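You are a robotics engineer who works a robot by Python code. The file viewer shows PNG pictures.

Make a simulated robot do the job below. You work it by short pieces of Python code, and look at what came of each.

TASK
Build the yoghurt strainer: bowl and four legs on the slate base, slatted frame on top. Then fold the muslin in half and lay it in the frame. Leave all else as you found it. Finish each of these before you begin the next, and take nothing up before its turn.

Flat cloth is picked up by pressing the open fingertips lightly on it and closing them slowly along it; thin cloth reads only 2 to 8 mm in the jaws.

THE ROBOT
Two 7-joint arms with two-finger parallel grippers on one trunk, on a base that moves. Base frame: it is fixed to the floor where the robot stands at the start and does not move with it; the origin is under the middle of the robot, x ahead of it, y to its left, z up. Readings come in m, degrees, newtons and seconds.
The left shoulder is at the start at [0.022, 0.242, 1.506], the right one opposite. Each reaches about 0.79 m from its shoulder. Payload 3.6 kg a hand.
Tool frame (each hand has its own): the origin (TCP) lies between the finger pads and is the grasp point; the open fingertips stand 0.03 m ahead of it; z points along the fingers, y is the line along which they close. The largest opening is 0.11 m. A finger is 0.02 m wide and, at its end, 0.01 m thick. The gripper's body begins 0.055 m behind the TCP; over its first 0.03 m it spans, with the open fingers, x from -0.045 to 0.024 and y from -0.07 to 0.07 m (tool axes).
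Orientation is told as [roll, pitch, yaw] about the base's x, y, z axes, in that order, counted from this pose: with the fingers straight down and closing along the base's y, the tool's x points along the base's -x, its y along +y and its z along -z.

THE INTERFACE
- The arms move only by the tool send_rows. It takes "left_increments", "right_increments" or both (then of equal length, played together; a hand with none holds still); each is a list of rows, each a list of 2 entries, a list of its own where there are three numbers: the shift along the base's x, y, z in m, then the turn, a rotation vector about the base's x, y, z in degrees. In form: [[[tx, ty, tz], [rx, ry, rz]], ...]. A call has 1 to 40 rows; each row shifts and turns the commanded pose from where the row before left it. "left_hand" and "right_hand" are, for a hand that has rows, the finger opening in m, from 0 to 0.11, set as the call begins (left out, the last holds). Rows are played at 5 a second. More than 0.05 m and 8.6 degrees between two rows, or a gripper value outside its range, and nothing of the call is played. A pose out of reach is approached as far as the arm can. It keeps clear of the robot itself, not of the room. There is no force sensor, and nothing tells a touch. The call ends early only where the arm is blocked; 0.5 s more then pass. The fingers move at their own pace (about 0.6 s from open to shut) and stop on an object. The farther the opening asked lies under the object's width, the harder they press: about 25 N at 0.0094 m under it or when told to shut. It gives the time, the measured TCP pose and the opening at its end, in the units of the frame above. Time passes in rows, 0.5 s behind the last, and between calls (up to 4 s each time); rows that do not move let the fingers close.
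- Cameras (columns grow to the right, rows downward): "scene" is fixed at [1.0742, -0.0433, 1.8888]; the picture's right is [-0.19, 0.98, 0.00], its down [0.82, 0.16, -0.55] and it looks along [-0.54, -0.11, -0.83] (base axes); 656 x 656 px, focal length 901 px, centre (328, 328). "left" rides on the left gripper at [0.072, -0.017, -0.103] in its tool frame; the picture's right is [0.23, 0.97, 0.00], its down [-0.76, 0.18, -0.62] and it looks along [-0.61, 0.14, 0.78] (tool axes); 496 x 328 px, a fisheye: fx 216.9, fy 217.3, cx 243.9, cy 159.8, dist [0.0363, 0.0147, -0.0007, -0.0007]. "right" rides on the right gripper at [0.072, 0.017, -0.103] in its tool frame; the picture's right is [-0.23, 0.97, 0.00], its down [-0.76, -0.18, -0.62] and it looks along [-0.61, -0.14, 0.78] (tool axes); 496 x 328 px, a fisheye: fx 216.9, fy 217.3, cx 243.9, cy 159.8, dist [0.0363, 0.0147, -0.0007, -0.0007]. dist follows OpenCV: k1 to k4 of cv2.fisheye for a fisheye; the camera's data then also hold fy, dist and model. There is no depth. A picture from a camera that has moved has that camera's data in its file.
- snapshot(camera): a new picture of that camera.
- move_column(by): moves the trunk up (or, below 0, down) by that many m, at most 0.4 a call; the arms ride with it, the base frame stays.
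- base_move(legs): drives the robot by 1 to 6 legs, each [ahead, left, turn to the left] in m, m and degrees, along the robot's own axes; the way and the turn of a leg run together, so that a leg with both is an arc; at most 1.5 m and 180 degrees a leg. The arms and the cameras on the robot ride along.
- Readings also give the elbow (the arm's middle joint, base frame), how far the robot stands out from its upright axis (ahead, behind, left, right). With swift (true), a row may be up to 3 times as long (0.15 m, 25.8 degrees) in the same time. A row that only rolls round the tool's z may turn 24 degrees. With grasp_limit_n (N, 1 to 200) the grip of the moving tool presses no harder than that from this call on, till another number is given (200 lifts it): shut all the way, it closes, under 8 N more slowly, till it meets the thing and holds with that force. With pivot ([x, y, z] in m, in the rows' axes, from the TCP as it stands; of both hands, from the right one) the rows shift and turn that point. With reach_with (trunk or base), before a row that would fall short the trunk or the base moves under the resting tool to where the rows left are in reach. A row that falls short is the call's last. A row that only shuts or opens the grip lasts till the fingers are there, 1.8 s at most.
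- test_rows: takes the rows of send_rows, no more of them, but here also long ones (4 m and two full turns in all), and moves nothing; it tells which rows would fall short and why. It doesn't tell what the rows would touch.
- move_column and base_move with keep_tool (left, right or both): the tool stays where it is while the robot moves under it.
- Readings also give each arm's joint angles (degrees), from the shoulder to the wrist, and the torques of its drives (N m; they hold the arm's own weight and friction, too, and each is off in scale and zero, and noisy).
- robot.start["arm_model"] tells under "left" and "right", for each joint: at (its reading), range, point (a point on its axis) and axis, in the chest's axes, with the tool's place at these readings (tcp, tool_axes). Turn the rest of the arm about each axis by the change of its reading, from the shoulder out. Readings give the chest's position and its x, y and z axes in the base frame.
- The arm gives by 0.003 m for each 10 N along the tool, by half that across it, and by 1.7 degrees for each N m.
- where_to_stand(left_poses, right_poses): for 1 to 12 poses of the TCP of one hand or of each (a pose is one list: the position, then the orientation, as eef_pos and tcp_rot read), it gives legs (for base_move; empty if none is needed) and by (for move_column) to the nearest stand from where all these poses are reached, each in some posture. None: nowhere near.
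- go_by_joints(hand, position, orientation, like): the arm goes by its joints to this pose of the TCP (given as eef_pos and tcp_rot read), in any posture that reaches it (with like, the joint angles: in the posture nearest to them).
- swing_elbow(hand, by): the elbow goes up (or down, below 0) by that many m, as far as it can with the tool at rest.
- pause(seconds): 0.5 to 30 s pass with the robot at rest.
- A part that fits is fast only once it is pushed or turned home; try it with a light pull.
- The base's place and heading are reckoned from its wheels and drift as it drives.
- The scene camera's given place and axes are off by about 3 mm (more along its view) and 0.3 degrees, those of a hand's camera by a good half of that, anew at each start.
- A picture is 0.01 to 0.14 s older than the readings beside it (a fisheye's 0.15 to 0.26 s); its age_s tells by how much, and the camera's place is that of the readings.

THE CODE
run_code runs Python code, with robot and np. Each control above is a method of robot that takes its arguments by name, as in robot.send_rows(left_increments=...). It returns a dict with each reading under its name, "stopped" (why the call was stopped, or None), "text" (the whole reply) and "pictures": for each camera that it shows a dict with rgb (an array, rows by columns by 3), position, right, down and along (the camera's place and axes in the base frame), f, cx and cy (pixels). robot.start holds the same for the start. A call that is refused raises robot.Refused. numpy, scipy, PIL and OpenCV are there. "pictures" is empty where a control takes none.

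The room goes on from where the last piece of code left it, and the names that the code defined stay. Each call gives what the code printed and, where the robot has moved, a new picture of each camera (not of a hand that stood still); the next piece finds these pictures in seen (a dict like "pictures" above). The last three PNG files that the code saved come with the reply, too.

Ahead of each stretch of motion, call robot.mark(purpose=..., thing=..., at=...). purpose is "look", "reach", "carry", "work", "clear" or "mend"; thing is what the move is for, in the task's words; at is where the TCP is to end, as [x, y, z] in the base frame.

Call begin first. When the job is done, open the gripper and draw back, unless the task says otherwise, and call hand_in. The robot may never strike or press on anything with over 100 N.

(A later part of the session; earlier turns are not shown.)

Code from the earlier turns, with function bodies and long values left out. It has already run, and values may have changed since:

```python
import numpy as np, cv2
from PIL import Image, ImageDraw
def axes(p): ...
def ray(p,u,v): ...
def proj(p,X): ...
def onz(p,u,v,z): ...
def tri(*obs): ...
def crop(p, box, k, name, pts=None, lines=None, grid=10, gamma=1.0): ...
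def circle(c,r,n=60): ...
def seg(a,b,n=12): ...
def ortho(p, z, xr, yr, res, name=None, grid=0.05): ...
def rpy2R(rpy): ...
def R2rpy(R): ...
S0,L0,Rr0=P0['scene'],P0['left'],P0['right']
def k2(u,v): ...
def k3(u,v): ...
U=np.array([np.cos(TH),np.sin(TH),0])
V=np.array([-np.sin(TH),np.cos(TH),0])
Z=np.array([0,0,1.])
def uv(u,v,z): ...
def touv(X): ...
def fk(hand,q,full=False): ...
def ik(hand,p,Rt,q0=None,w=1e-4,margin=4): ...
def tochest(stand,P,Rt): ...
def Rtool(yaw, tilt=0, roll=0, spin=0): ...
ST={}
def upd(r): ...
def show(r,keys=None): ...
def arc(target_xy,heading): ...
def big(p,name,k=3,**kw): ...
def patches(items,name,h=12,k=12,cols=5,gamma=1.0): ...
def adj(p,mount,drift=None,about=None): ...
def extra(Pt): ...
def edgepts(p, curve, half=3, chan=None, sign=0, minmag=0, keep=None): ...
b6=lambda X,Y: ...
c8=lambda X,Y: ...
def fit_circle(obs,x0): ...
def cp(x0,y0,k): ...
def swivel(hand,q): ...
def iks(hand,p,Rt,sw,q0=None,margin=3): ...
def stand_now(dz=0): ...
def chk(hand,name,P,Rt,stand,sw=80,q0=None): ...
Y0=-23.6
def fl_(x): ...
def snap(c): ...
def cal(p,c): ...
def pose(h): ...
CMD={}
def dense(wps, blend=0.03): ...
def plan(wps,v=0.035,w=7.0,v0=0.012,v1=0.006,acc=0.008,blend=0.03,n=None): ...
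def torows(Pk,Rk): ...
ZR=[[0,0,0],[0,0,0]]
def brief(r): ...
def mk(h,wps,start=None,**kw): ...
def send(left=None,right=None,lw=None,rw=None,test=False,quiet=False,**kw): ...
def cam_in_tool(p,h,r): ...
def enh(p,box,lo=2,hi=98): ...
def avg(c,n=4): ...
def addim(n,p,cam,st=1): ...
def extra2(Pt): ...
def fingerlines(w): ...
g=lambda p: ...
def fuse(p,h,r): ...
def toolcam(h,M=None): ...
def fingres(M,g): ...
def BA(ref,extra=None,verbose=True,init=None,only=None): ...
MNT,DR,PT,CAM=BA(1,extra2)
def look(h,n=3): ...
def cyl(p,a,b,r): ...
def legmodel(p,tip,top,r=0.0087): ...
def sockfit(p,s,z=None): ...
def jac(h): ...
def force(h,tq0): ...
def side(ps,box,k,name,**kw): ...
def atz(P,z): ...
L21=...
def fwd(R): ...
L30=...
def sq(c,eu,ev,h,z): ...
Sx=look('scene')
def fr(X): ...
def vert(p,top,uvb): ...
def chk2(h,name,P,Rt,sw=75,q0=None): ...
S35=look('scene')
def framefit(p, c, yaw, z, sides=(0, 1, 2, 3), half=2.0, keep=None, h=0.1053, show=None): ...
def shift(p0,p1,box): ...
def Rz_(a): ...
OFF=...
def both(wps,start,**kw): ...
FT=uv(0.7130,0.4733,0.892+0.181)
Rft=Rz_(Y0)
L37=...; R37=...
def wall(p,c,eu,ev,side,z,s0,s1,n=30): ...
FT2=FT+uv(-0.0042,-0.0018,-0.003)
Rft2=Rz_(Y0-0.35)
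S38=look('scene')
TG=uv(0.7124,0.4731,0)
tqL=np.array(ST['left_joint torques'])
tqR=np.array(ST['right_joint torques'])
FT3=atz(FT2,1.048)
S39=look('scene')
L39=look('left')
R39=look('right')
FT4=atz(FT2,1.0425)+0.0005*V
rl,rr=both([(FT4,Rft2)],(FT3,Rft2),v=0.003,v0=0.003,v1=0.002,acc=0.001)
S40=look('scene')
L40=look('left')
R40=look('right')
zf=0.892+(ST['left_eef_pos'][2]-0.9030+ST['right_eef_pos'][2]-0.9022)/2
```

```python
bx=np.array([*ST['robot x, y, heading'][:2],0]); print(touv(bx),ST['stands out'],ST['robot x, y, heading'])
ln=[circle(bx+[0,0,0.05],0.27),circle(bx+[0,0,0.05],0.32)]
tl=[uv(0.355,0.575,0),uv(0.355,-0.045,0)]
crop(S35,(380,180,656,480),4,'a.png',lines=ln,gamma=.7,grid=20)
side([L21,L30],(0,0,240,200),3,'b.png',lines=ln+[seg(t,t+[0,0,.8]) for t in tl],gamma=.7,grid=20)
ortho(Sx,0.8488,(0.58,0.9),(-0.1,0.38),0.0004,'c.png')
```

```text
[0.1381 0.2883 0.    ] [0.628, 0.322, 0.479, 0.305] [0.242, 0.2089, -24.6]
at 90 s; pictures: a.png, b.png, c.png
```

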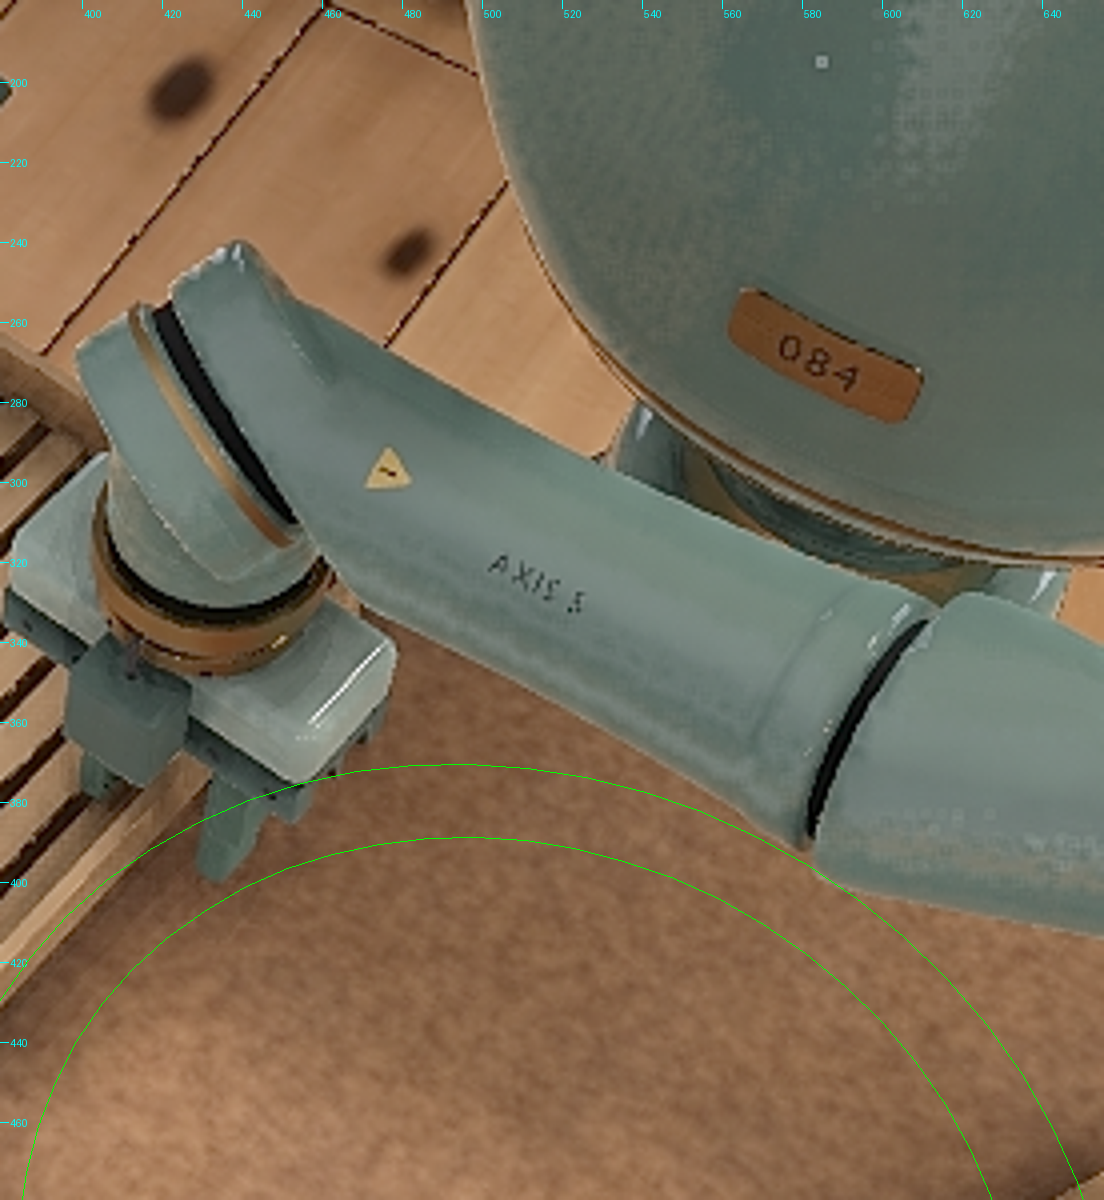

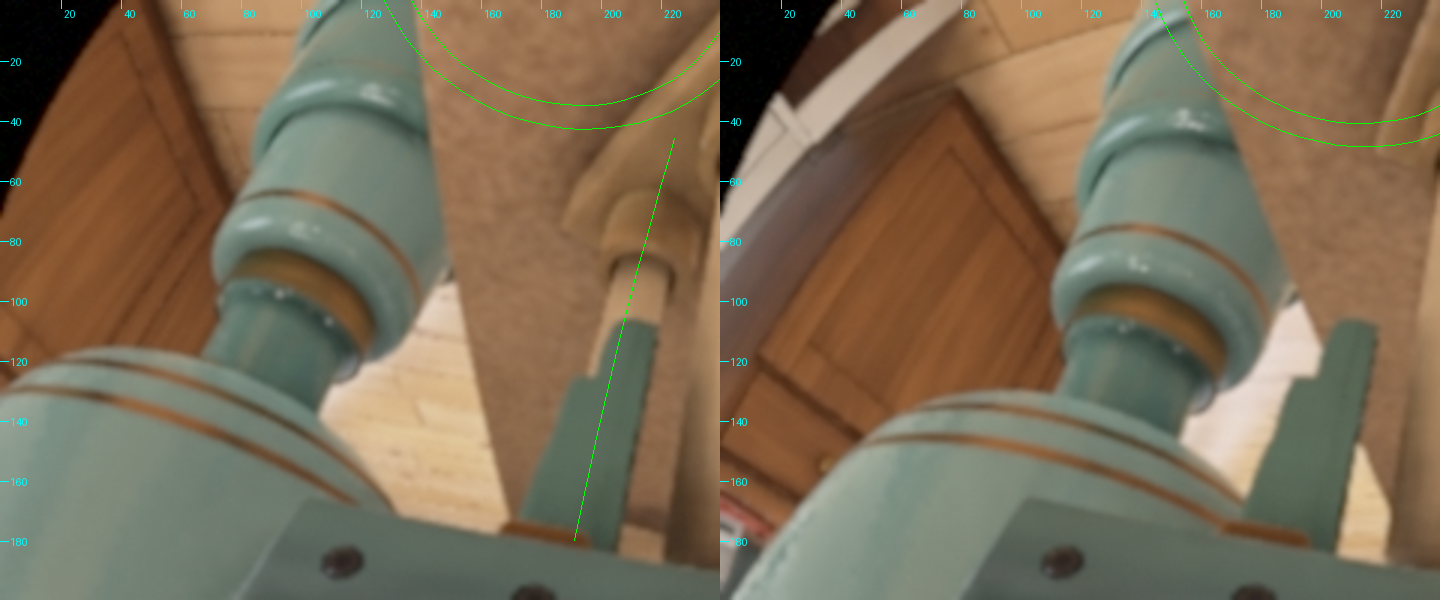

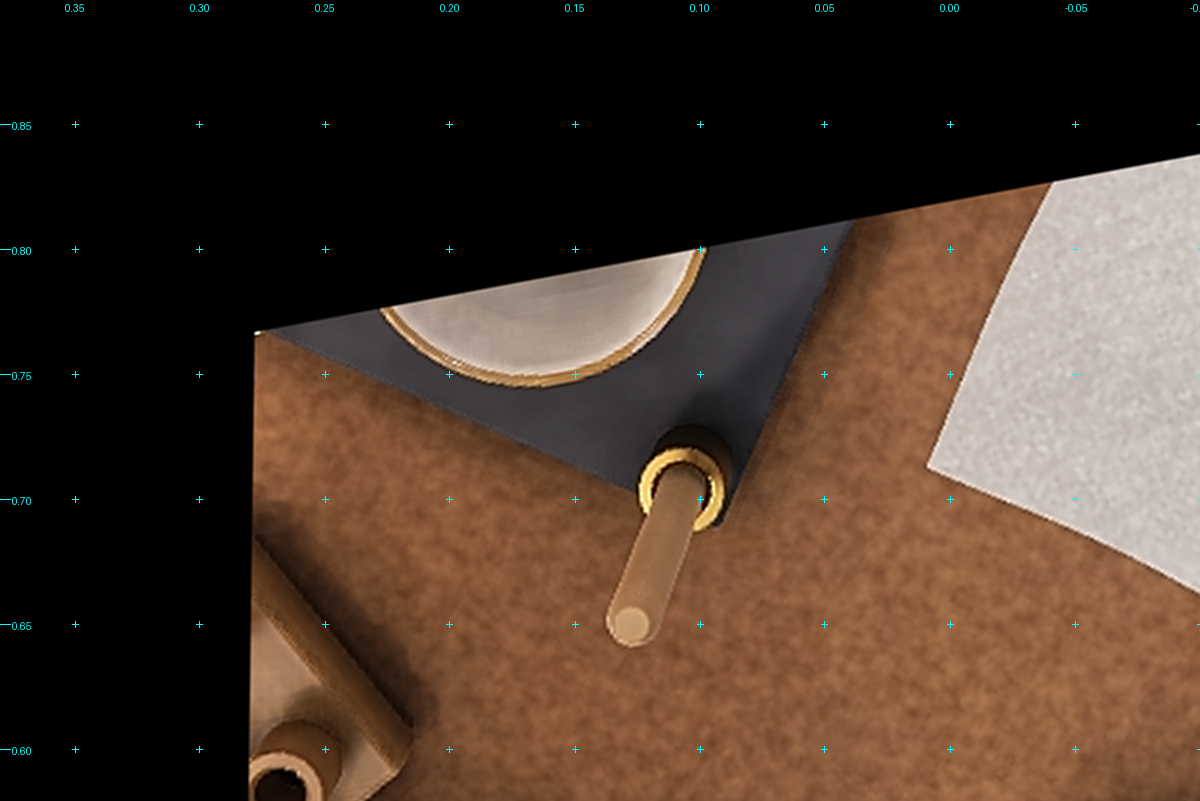

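```python
c0=np.array([-0.0045,0.0007,0])
for q in[(541,346),(560,356),(538,300),(545,330),(373,255),(372,240)]:
    print(q,[(z,(onz(S0,*q,z)-c0)[:2].round(2),round(np.linalg.norm((onz(S0,*q,z)-c0)[:2]),3)) for z in(0,0.1,0.2)])
def orthouv(p,z,ur,vr,res,name=None,grid=0.05,lines=None,gamma=1):
    us=np.arange(ur[1],ur[0],-res); vs=np.arange(vr[1],vr[0],-res); A,B=np.meshgrid(us,vs,indexing='ij')
    X=A.ravel()[:,None]*U+B.ravel()[:,None]*V+z*Z
    q=proj(p,X).astype(np.float32).reshape(*A.shape,2); a=cv2.remap(p['rgb'],q[...,0],q[...,1],cv2.INTER_CUBIC)
    if gamma!=1: a=(255*(a/255.)**gamma).astype(np.uint8)
    im=Image.fromarray(a); d=ImageDraw.Draw(im)
    for x in np.arange(np.ceil(ur[0]/grid)*grid,ur[1],grid):
        r_=(ur[1]-x)/res; d.text((2,r_-5),'%.2f'%x,fill=(0,255,255))
        for y in np.arange(np.ceil(vr[0]/grid)*grid,vr[1],grid):
            c=(vr[1]-y)/res; d.line([c-3,r_,c+3,r_],fill=(0,160,255)); d.line([c,r_-3,c,r_+3],fill=(0,160,255))
    for y in np.arange(np.ceil(vr[0]/grid)*grid,vr[1],grid): d.text(((vr[1]-y)/res-10,2),'%.2f'%y,fill=(0,255,255))
    for L in lines or []: d.line([c for X in L for c in((vr[1]-X@V)/res,(ur[1]-X@U)/res)],fill=(0,255,0))
    if name: im.save(name)
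    return im
orthouv(Sx,0.8488,(0.6,0.88),(-0.1,0.38),0.00035,'a.png',gamma=2.0)
crop(enh(R39,(60,30,160,80),0.5,99.5),(0,0,215,140),7,'b.png')
```

```text
(541, 346) [(0, array([-0.21,  0.24]), np.float64(0.319)), (0.1, array([-0.14,  0.23]), np.float64(0.267)), (0.2, array([-0.07,  0.21]), np.float64(0.225))]
(560, 356) [(0, array([-0.18,  0.29]), np.float64(0.346)), (0.1, array([-0.12,  0.27]), np.float64(0.299)), (0.2, array([-0.05,  0.26]), np.float64(0.262))]
(538, 300) [(0, array([-0.34,  0.23]), np.float64(0.413)), (0.1, array([-0.27,  0.21]), np.float64(0.344)), (0.2, array([-0.19,  0.2 ]), np.float64(0.278))]
(545, 330) [(0, array([-0.26,  0.25]), np.float64(0.358)), (0.1, array([-0.18,  0.24]), np.float64(0.299)), (0.2, array([-0.11,  0.22]), np.float64(0.248))]
(373, 255) [(0, array([-0.41, -0.21]), np.float64(0.461)), (0.1, array([-0.33, -0.2 ]), np.float64(0.388)), (0.2, array([-0.25, -0.19]), np.float64(0.318))]
(372, 240) [(0, array([-0.46, -0.22]), np.float64(0.51)), (0.1, array([-0.38, -0.21]), np.float64(0.434)), (0.2, array([-0.3, -0.2]), np.float64(0.36))]
at 90 s; pictures: a.png, b.png
```

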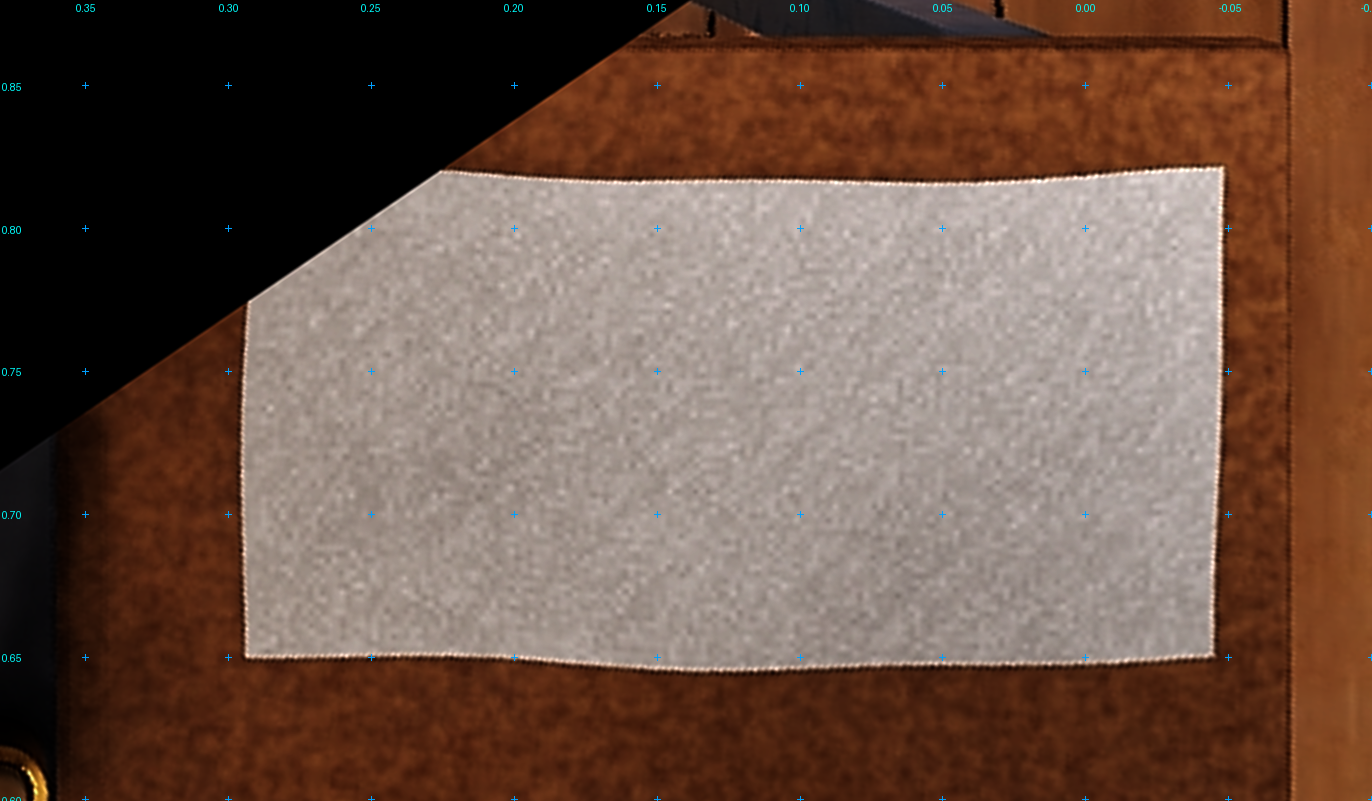

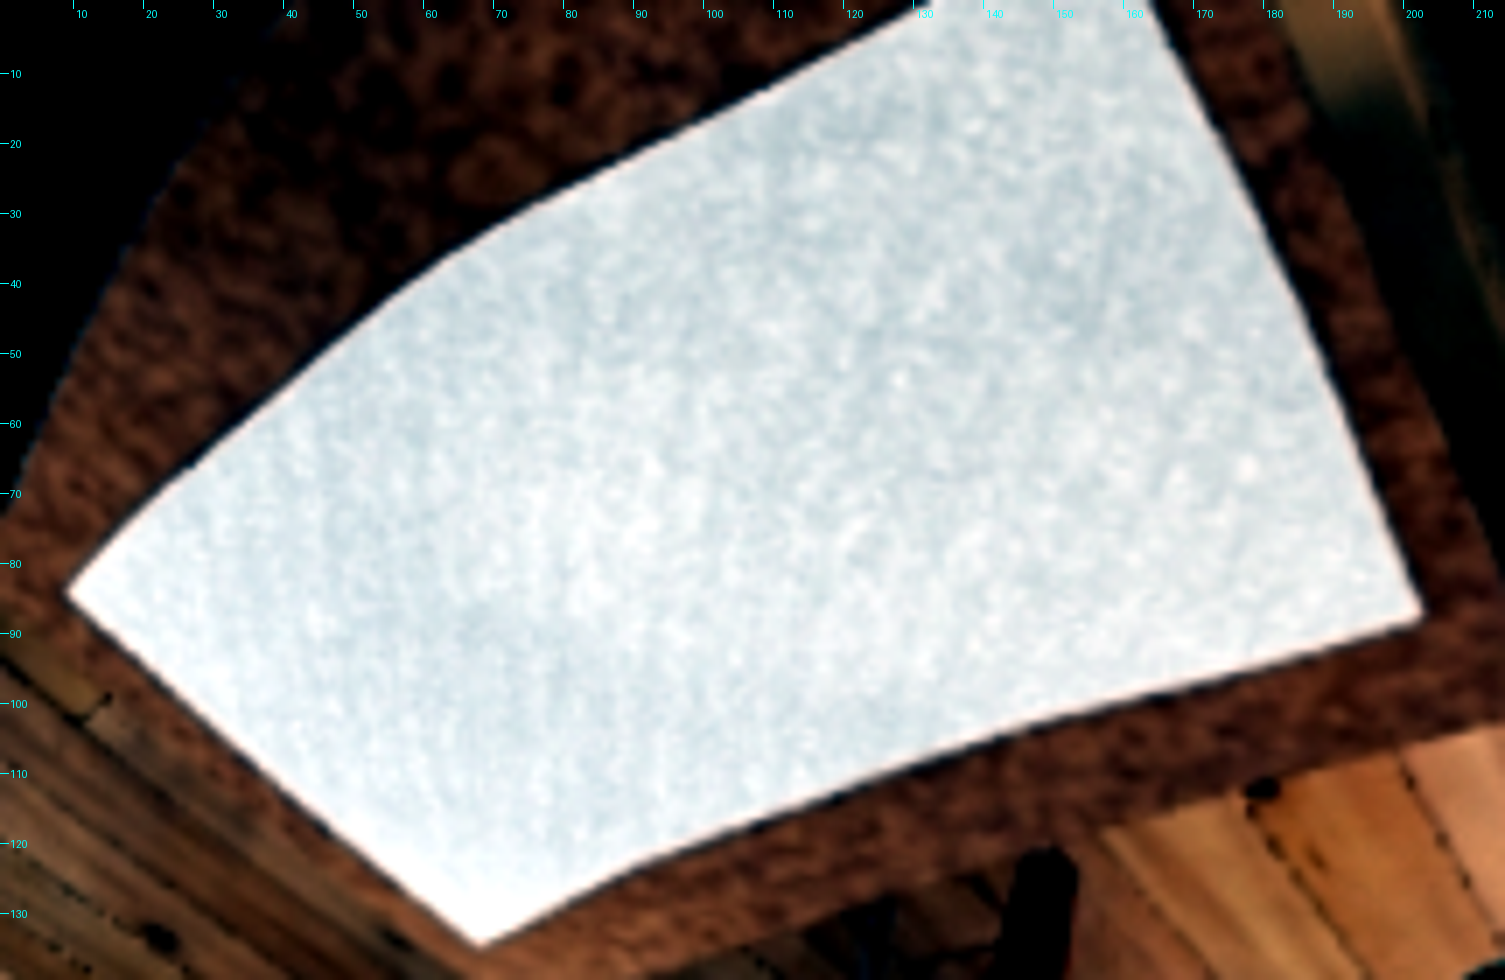

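```python
FT5=atz(FT4,1.0485)
rl,rr=both([(FT5,Rft2)],(FT4,Rft2),v=0.004,v0=0.004,v1=0.003,acc=0.002)
PL=uv(0.52,0.62,1.16); RL=Rtool(Y0-30,40)
PR=uv(0.70,0.26,1.07); RR=Rtool(Y0,20)
robot.mark(purpose='clear',thing='slatted frame',at=fl_(PL))
r=send(rl,rr,quiet=True)
r=send([ZR],[ZR],lw=0.034,rw=0.036,quiet=True)
pl,Rl=CMD['left']; pr,Rr_=CMD['right']
rl=mk('left',[(pl+[0,0,0.06],Rl,0.025),(PL,RL)],v=0.032,v0=0.008,v1=0.008)
rr=mk('right',[(pr+[0,0,0.05],Rr_,0.018),(uv(0.70,0.30,1.11),RR,0.02),(PR,RR)],v=0.025,v0=0.008,v1=0.008,n=len(rl)); print(len(rl))
if send(rl,rr,test=True):
    r=send(rl,rr)
    L41=look('left'); R41=look('right'); S41=look('scene')
    FS=atz(TG,1.049); ln=sq(FS,U,V,0.108,1.049)
    big(L41,'a.png',lines=ln); crop(S41,(420,440,656,656),4,'c.png',lines=ln)
```

```text
12
every row is in reach
t 93.9 stopped: None
  ! left joints allow a turn about the tool's z of: [200.0, -140.0]
  ! right joints allow a turn about the tool's z of: [80.0, -260.0]
left uvz [0.5228 0.6196 1.159 ] rot [0.0, -40.0, -53.8] w 0.0336 dev mm [ 2.8 -0.4 -1. ] deg [ 0.   0.  -0.2] 
    q [64.5, 98.5, -60.5, 136.5, 99.4, -55.9, 28.2] tq [6.41, 4.14, 5.72, -2.28, -0.28, 0.68, -0.14] elbow [0.17 0.84 1.32] sw 91
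right uvz [0.7021 0.2596 1.0694] rot [0.2, -19.9, -23.7] w 0.0356 dev mm [ 2.1 -0.4 -0.6] deg [ 0.2  0.  -0. ] 
    q [73.0, 7.5, -66.5, 75.5, 84.2, -113.4, 94.6] tq [16.03, -1.44, 5.61, 3.73, -0.27, 0.07, 0.04] elbow [0.47 0.03 1.2 ] sw 63
at 94 s; pictures: scene, right, left, a.png, c.png
```

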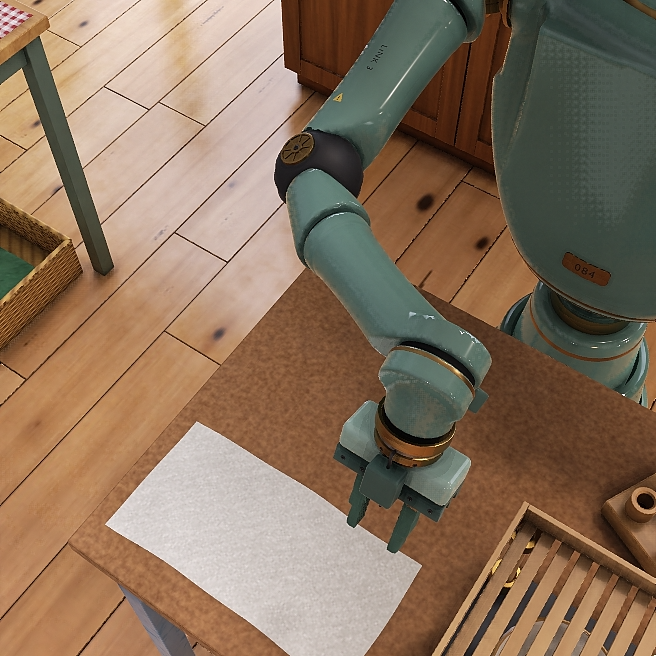

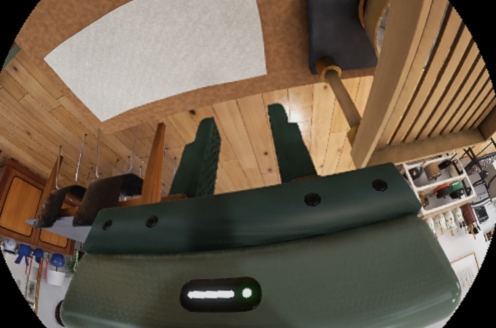

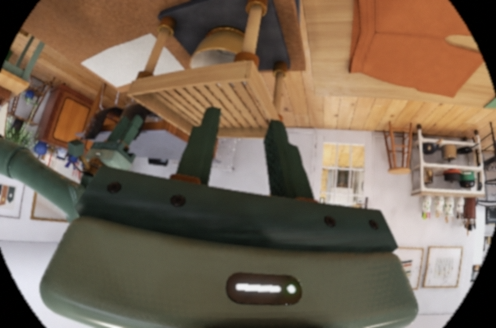

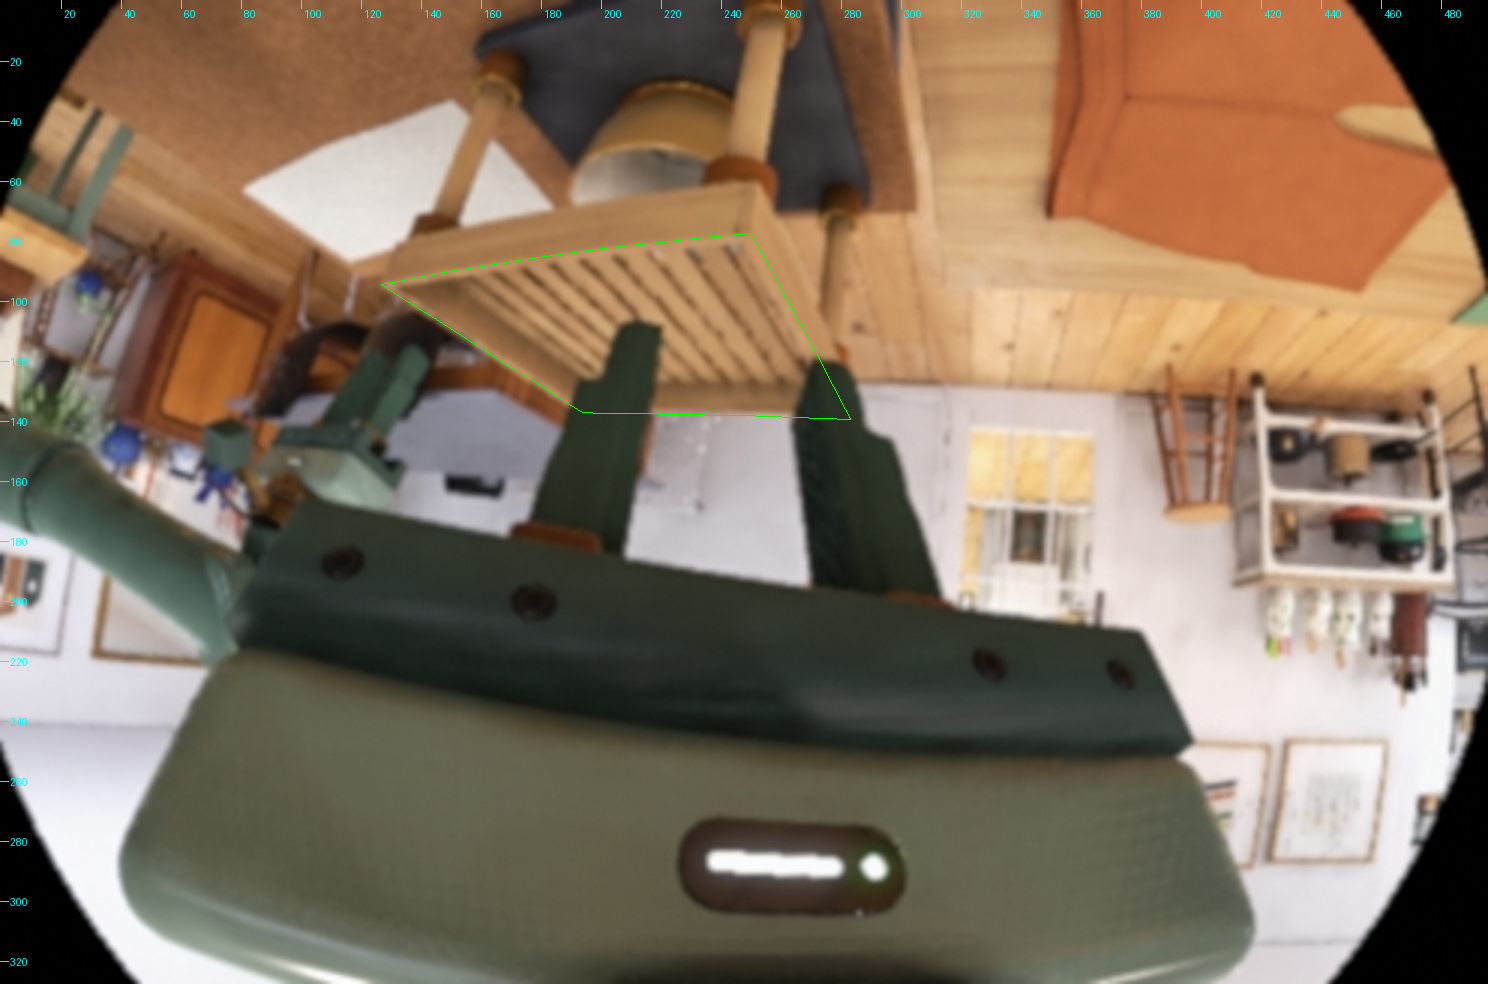

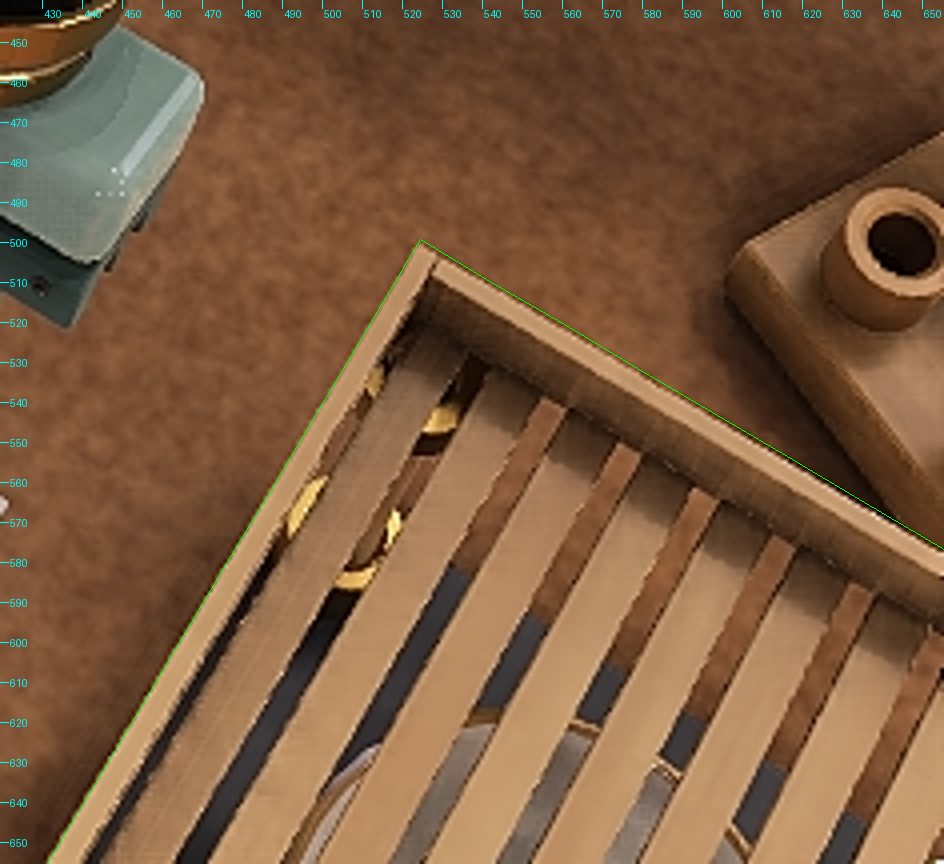

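```python
def chk3(h,name,P,Rt,dturn,dxy,sw=70,q0=None,dz=0):
    bx=np.array([*ST['robot x, y, heading'][:2],0]); Rz=Rz_(dturn)
    C=np.array(ST['chest axes'])@Rz.T; cpos=Rz@(np.array(ST['chest position'])-bx)+bx+dxy+[0,0,dz]
    q,e=iks(h,C@(np.array(P)-cpos),C@Rt,sw,ST[h+'_joint angles'] if q0 is None else q0)
    a,b,pts=fk(h,q,True)
    print(f'{name:10s} err {e*1000:4.1f} q',q.round(0),'sw',round(swivel(h,q)),'elbow',touv(C.T@pts[3]+cpos).round(2),'wrist',touv(C.T@pts[5]+cpos).round(2),'d',round(np.linalg.norm(pts[5]-pts[1]),3)); return q
for dt in(38,):
    dx=-0.028*V
    chk3('left','park',PL,RL,dt,dx,85); chk3('right','now',PR,RR,dt,dx)
    for nm,P,R in[('pinch',uv(.734,.27,.877),Rtool(Y0)),('apex',uv(.734,.123,1.03),Rtool(Y0,0,15)),('rel45',uv(.734,-.035,.89),Rtool(Y0,0,45)),('rel55',uv(.734,-.04,.885),Rtool(Y0,0,55)),('pinch2',uv(.734,.10,.877),Rtool(Y0)),('pinch2r',uv(.734,-.02,.877),Rtool(Y0)),('high',uv(.72,.2,1.27),Rtool(Y0,0,10)),('frameL',uv(.713,.55,1.22),Rtool(Y0,0,25)),('frameL0',uv(.713,.55,1.22),Rtool(Y0,0,10)),('frameR',uv(.713,.40,1.07),Rtool(Y0,0,35))]:
        chk3('right',nm,P,R,dt,dx)
```

```text
park       err  0.0 q [ 90.  36. -83.  97. 110. -65.  10.] sw 85 elbow [0.14 0.77 1.28] wrist [0.41 0.68 1.31] d 0.44
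now        err  0.0 q [  53.   59.  -48.  117.   98. -126.  126.] sw 70 elbow [ 0.59 -0.02  1.19] wrist [0.64 0.26 1.25] d 0.364
pinch      err  0.0 q [ 46.  44. -54.  76.  88. -97.  90.] sw 70 elbow [0.57 0.04 1.13] wrist [0.73 0.27 1.07] d 0.509
apex       err  0.0 q [   7.   70.    0.  101.  113. -104.   80.] sw 70 elbow [ 0.52 -0.12  1.19] wrist [0.73 0.07 1.21] d 0.428
rel45      err  0.0 q [ -9.  57.  16.  52. 138. -96.  13.] sw 70 elbow [ 0.47 -0.12  1.13] wrist [ 0.73 -0.17  1.02] d 0.564
rel55      err  0.0 q [   4.   56.    6.   33.  152. -107.    5.] sw 70 elbow [ 0.49 -0.1   1.12] wrist [ 0.73 -0.2   0.99] d 0.592
pinch2     err  0.0 q [ 13.  57. -19.  87.  88. -98.  74.] sw 70 elbow [ 0.51 -0.08  1.13] wrist [0.73 0.1  1.07] d 0.477
pinch2r    err  0.0 q [ -8.  58.   8.  82.  89. -96.  55.] sw 70 elbow [ 0.47 -0.12  1.13] wrist [ 0.73 -0.02  1.07] d 0.491
high       err  0.0 q [ 102.   70.  -70.   97.  153. -138.  120.] sw 70 elbow [ 0.59 -0.05  1.32] wrist [0.72 0.17 1.46] d 0.443
frameL     err  0.0 q [  94.   19.  -67.   56.  116. -102.  105.] sw 70 elbow [0.6  0.22 1.31] wrist [0.71 0.47 1.39] d 0.556
frameL0    err  0.0 q [  99.    5.  -68.   33.  119. -121.  106.] sw 70 elbow [0.56 0.28 1.33] wrist [0.71 0.52 1.41] d 0.592
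frameR     err  0.0 q [ 61.  51. -56.  95. 103. -77.  93.] sw 70 elbow [0.6  0.03 1.19] wrist [0.71 0.29 1.23] d 0.45
at 94 s; pictures: none, as the robot has not moved
```

```python
x,y,hd=ST['robot x, y, heading']
leg=arc(np.array([x,y,0])-0.026*V-0.002*U,hd+38); print(leg)
robot.mark(purpose='reach',thing='muslin',at=fl_(uv(.734,.27,.877)))
r=upd(robot.base_move(legs=[leg],keep_tool='both')); brief(r); print(ST['robot x, y, heading'],touv([*ST['robot x, y, heading'][:2],0]),ST['stands out'])
L42=look('left'); R42=look('right'); S42=look('scene')
ln=sq(FS,U,V,0.108,1.049)+[circle(PT[k],0.0165) for k in('sFR','sFL','sNR')]; cp_=[PT[k] for k in('cNR','cNL','cFR','cFL')]
big(L42,'a.png',lines=ln,pts=cp_); big(R42,'b.png',lines=ln,pts=cp_)
```

```text
[-0.010121034066913875, -0.024557044183029945, 38.0]
t 99.7 stopped: None
left uvz [0.5229 0.6197 1.1602] rot [-0.3, -39.7, -53.3] w 0.0336 dev mm [ 2.9 -0.3  0.2] deg [0.1 0.4 0.1] 
    q [76.5, 32.3, -64.0, 97.3, 105.1, -80.8, 15.8] tq [17.41, -0.64, 6.95, 0.16, -0.11, 0.7, -0.1] elbow [0.15 0.76 1.23] sw 69
right uvz [0.703  0.2571 1.0698] rot [0.2, -19.9, -23.7] w 0.0356 dev mm [ 2.9 -2.9 -0.2] deg [ 0.2  0.  -0. ] 
    q [63.6, 63.0, -62.2, 116.7, 97.0, -116.2, 123.6] tq [10.95, 4.45, 6.38, 1.71, -0.31, -0.1, 0.04] elbow [ 0.59 -0.03  1.22] sw 78
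[0.2264, 0.1882, 13.7] [0.1321 0.2631 0.    ] [0.57, 0.323, 0.461, 0.581]
at 100 s; pictures: scene, a.png, b.png
```

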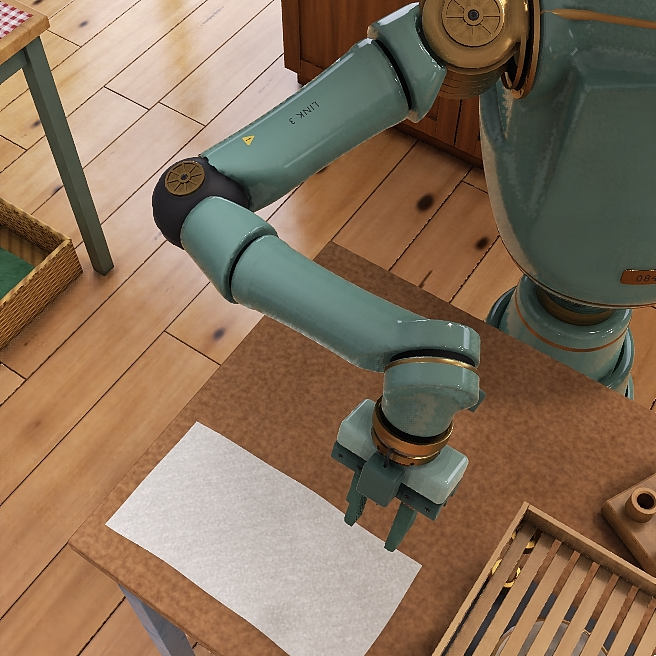

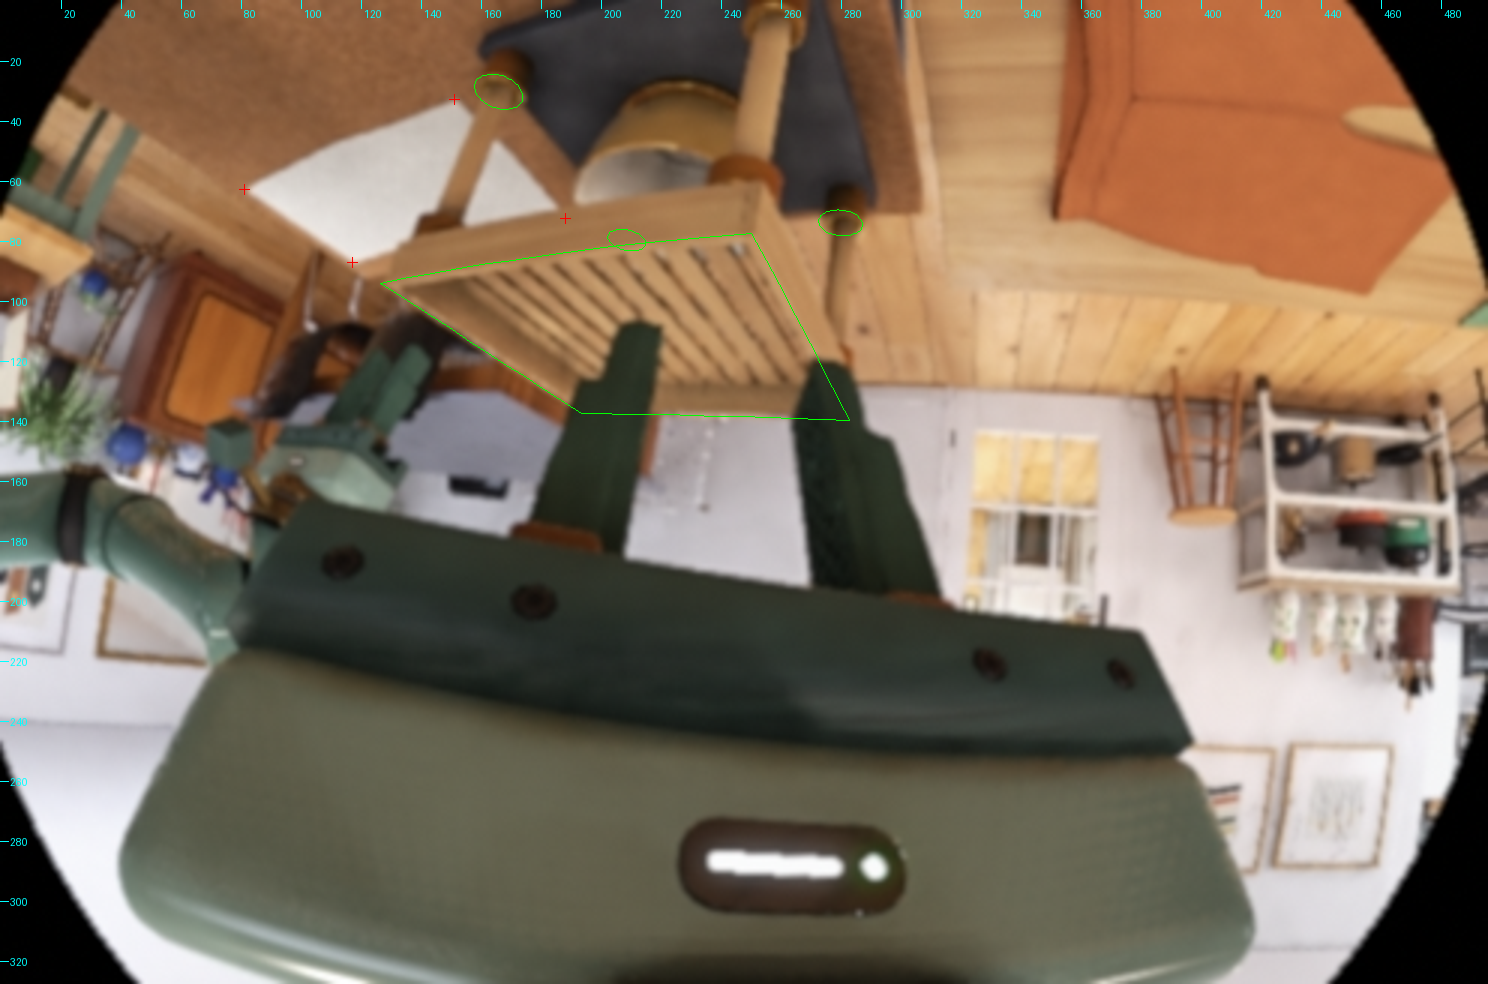

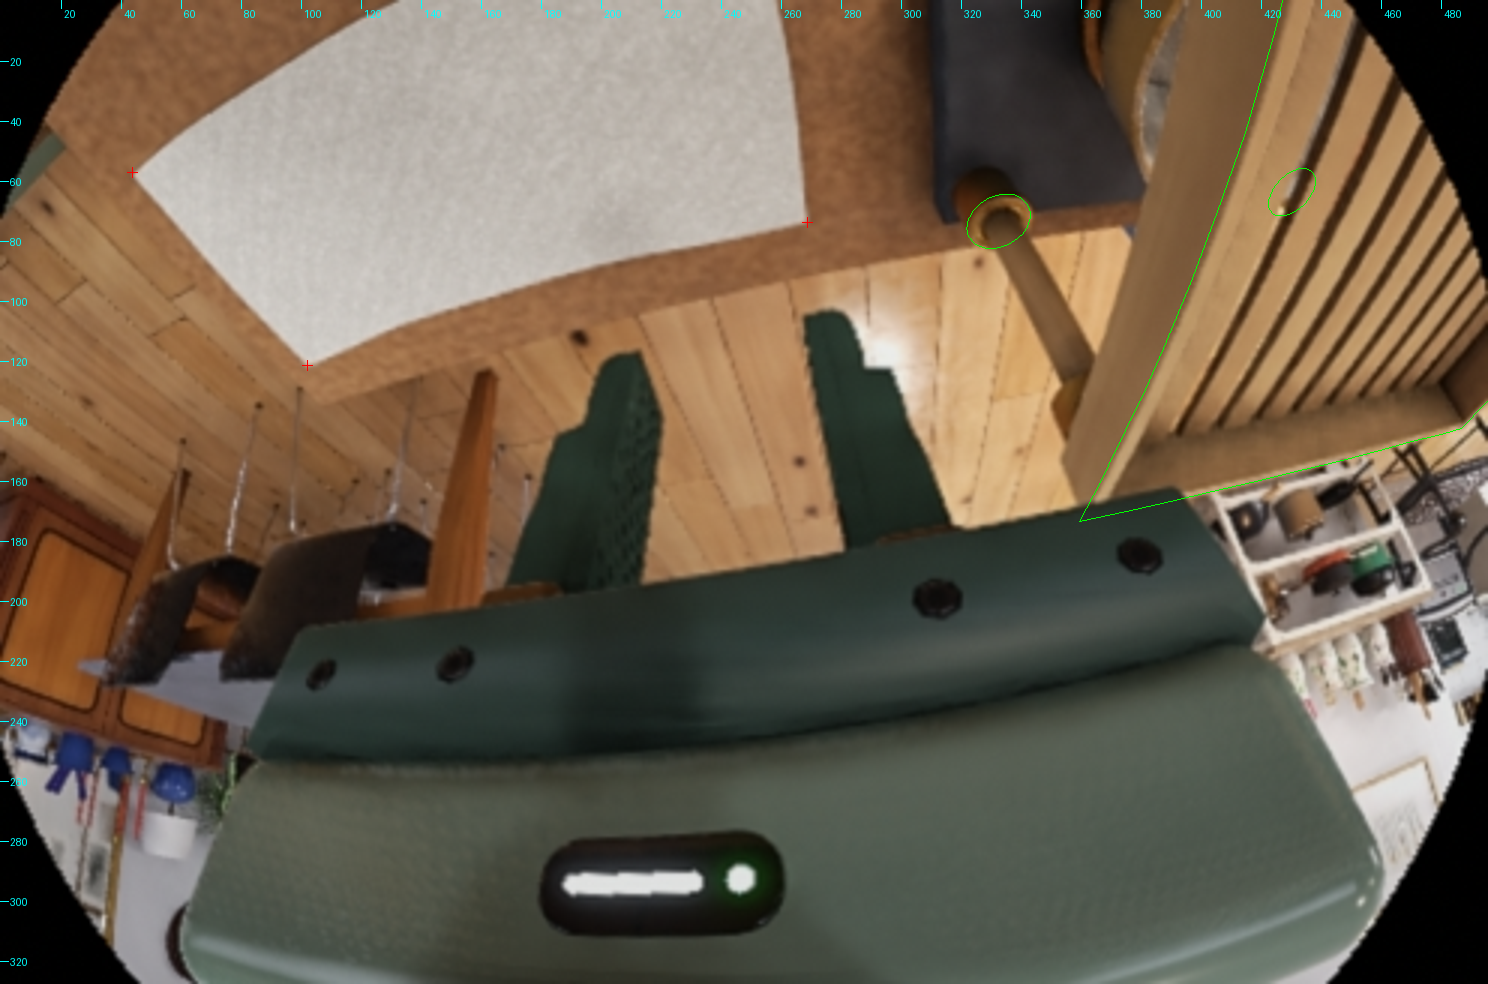

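```python
CMD['right']=pose('right'); CMD['left']=pose('left')
Rv=Rtool(Y0); PIN=uv(0.7345,0.2675,0.8765)
rows=mk('right',[(uv(0.730,0.262,0.95),Rtool(Y0,2),0.04),(atz(PIN,0.884),Rv)],v=0.03,v0=0.01,v1=0.004,acc=0.006); print(len(rows))
if send(right=rows,test=True):
    robot.mark(purpose='reach',thing='muslin',at=fl_(PIN))
    r=send(right=rows,rw=0.04)
    R43=look('right'); S43=look('scene'); t,R=pose('right')
    tips=[np.array([t+R@np.array([x,s*(0.02+y),0.0296]) for x,y in[(.01,0),(-.01,0),(-.01,.01),(.01,.01),(.01,0)]]) for s in(-1,1)]
    tips=[np.array([atz(x,0.8488) for x in T]) for T in tips]
    big(R43,'a.png',lines=tips); orthouv(R43,0.8488,(0.66,0.82),(0.18,0.36),0.0002,'b.png',grid=0.01,lines=tips)
```

```text
10
every row is in reach
t 102.3 stopped: None
  ! right joints allow a turn about the tool's z of: [80.0, -260.0]
left uvz [0.5234 0.6197 1.1602] rot [-0.3, -39.7, -53.3] w 0.0336 dev mm [ 0.4 -0.   0. ] deg [0. 0. 0.] 
    q [76.5, 32.3, -64.0, 97.3, 105.1, -80.8, 15.8] tq [17.1, -1.15, 6.73, -0.2, -0.07, 0.64, -0.09] elbow [0.15 0.76 1.23] sw 69
right uvz [0.7343 0.2682 0.8851] rot [0.0, 0.0, -23.7] w 0.0396 dev mm [-0.2  0.7  1.1] deg [ 0.   0.  -0.1] 
    q [50.3, 47.2, -61.6, 77.4, 91.7, -93.8, 90.8] tq [12.96, 6.86, 5.7, 3.69, -0.09, 0.21, 0.03] elbow [0.58 0.04 1.15] sw 76
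at 102 s; pictures: scene, right, a.png, b.png
```

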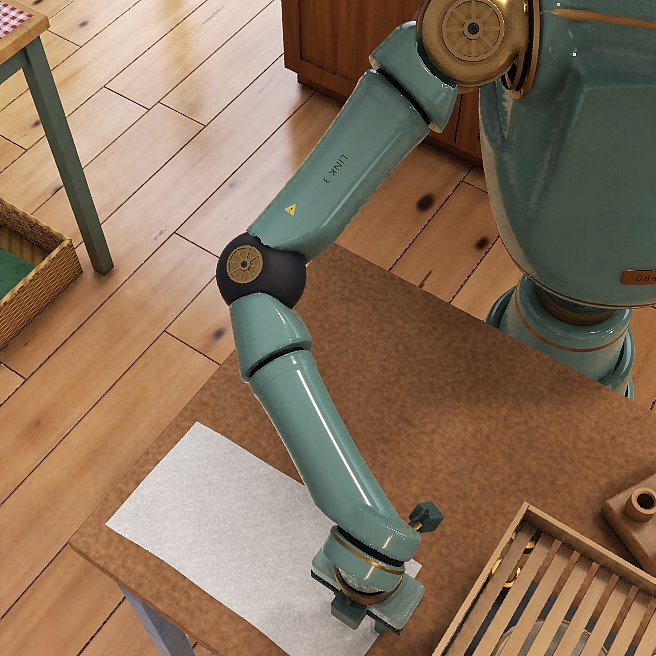

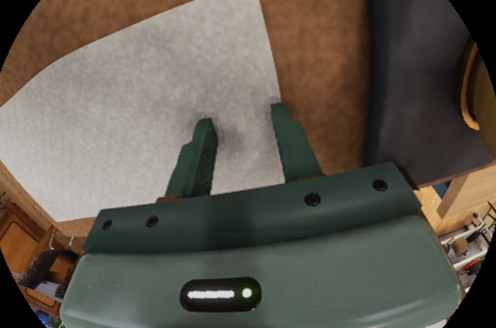

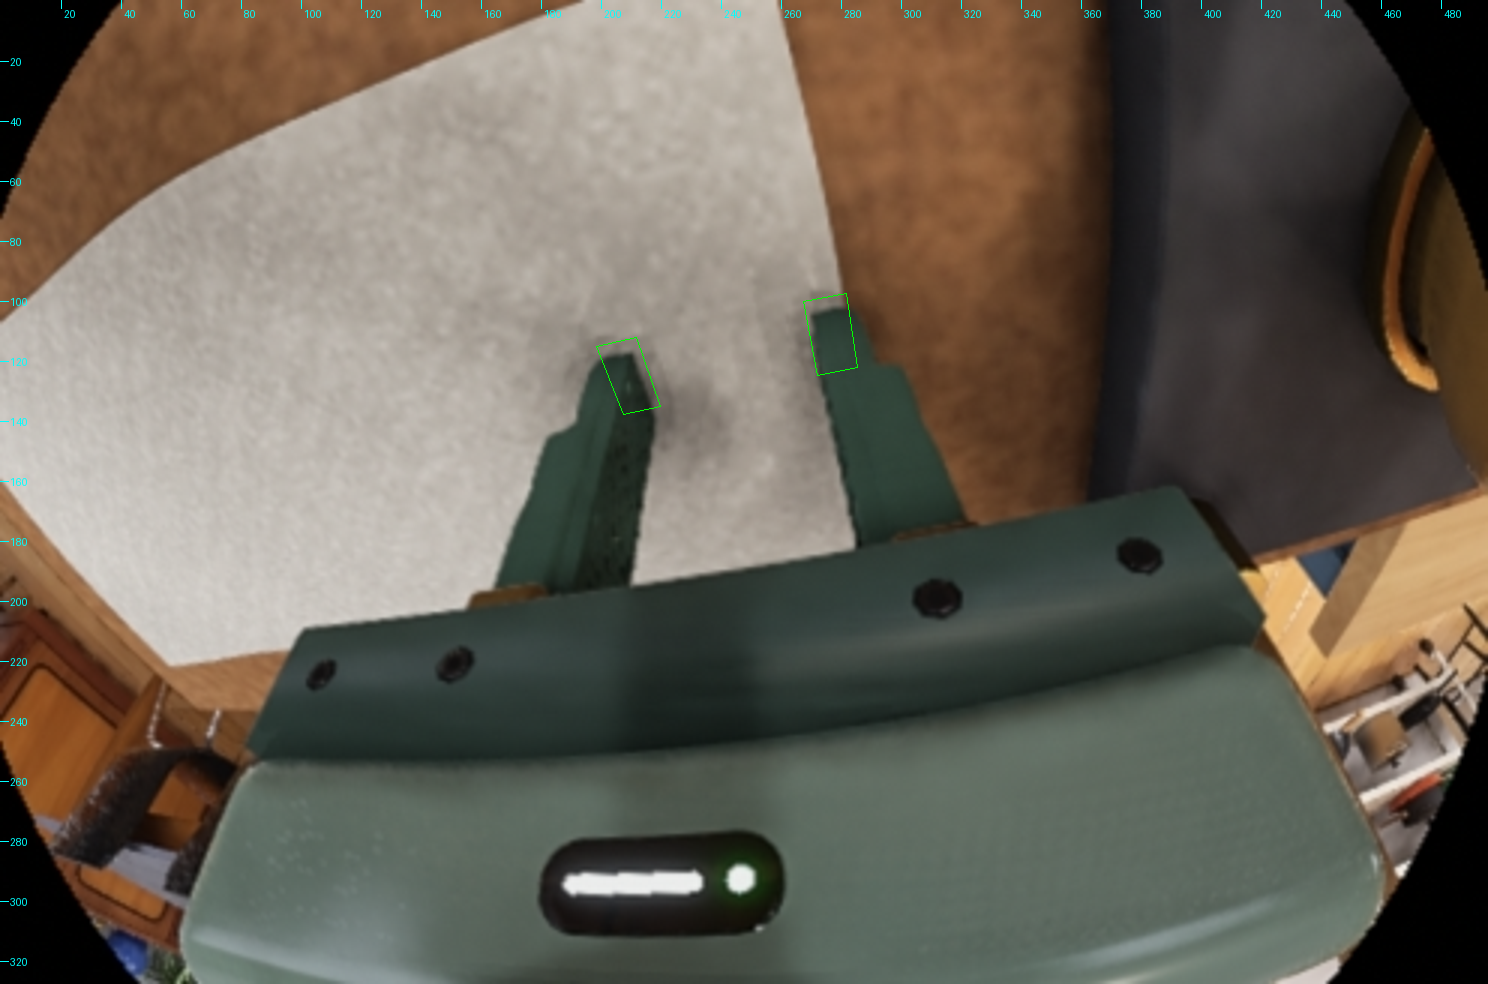

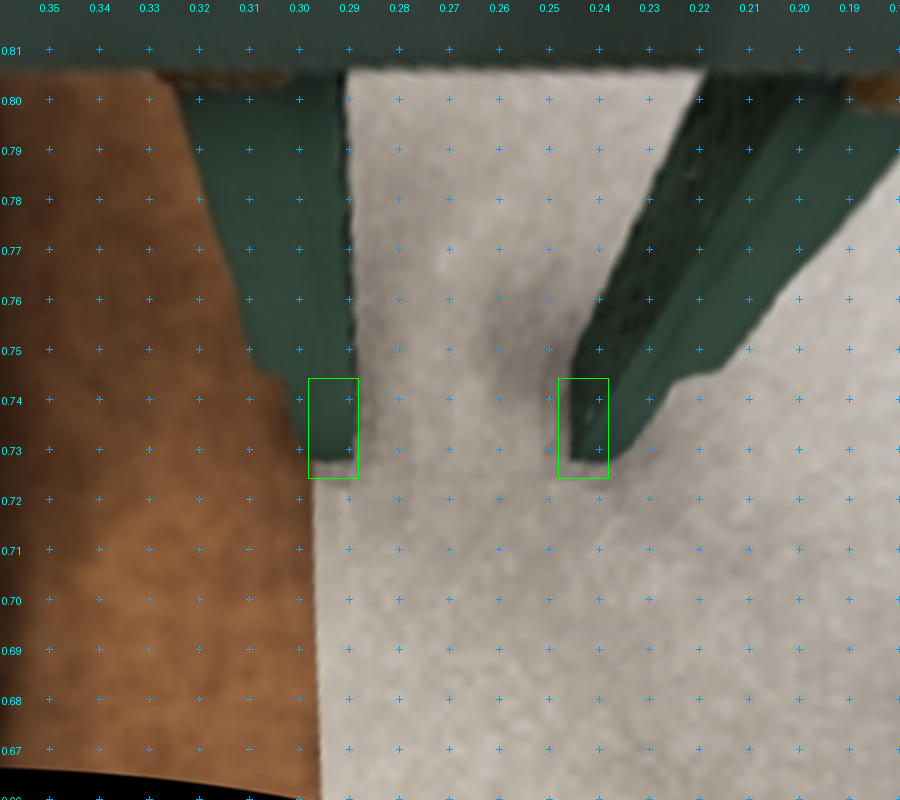

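```python
tqR=np.array(ST['right_joint torques'])
PIN=uv(0.7345,0.2665,0.8760)
r=send(right=mk('right',[(PIN,Rv)],v=0.004,v0=0.004,v1=0.002,acc=0.002)); print('F',force('right',tqR))
R44=look('right'); crop(R44,(150,40,350,200),6,'a.png')
```

```text
t 103.1 stopped: None
  ! right joints allow a turn about the tool's z of: [80.0, -260.0]
left uvz [0.5205 0.6174 1.1601] rot [-0.2, -39.9, -53.3] w 0.0336 dev mm [-2.5 -2.3 -0.1] deg [-0.1 -0.2  0.1] 
    q [76.5, 32.3, -64.0, 97.3, 105.0, -80.8, 15.7] tq [17.09, -1.14, 6.78, -0.28, -0.08, 0.67, -0.09] elbow [0.15 0.76 1.22] sw 69
right uvz [0.7345 0.2682 0.8818] rot [0.2, -0.1, -23.7] w 0.0396 dev mm [-0.   1.7  5.8] deg [ 0.1 -0.2 -0.1] 
    q [49.9, 46.8, -61.5, 76.4, 91.2, -92.9, 89.8] tq [8.11, 4.72, 2.58, 0.32, -0.36, 0.4, -0.01] elbow [0.58 0.03 1.14] sw 76
F [  3.7   2.3 -16.1]
at 103 s; pictures: scene, right, a.png
```

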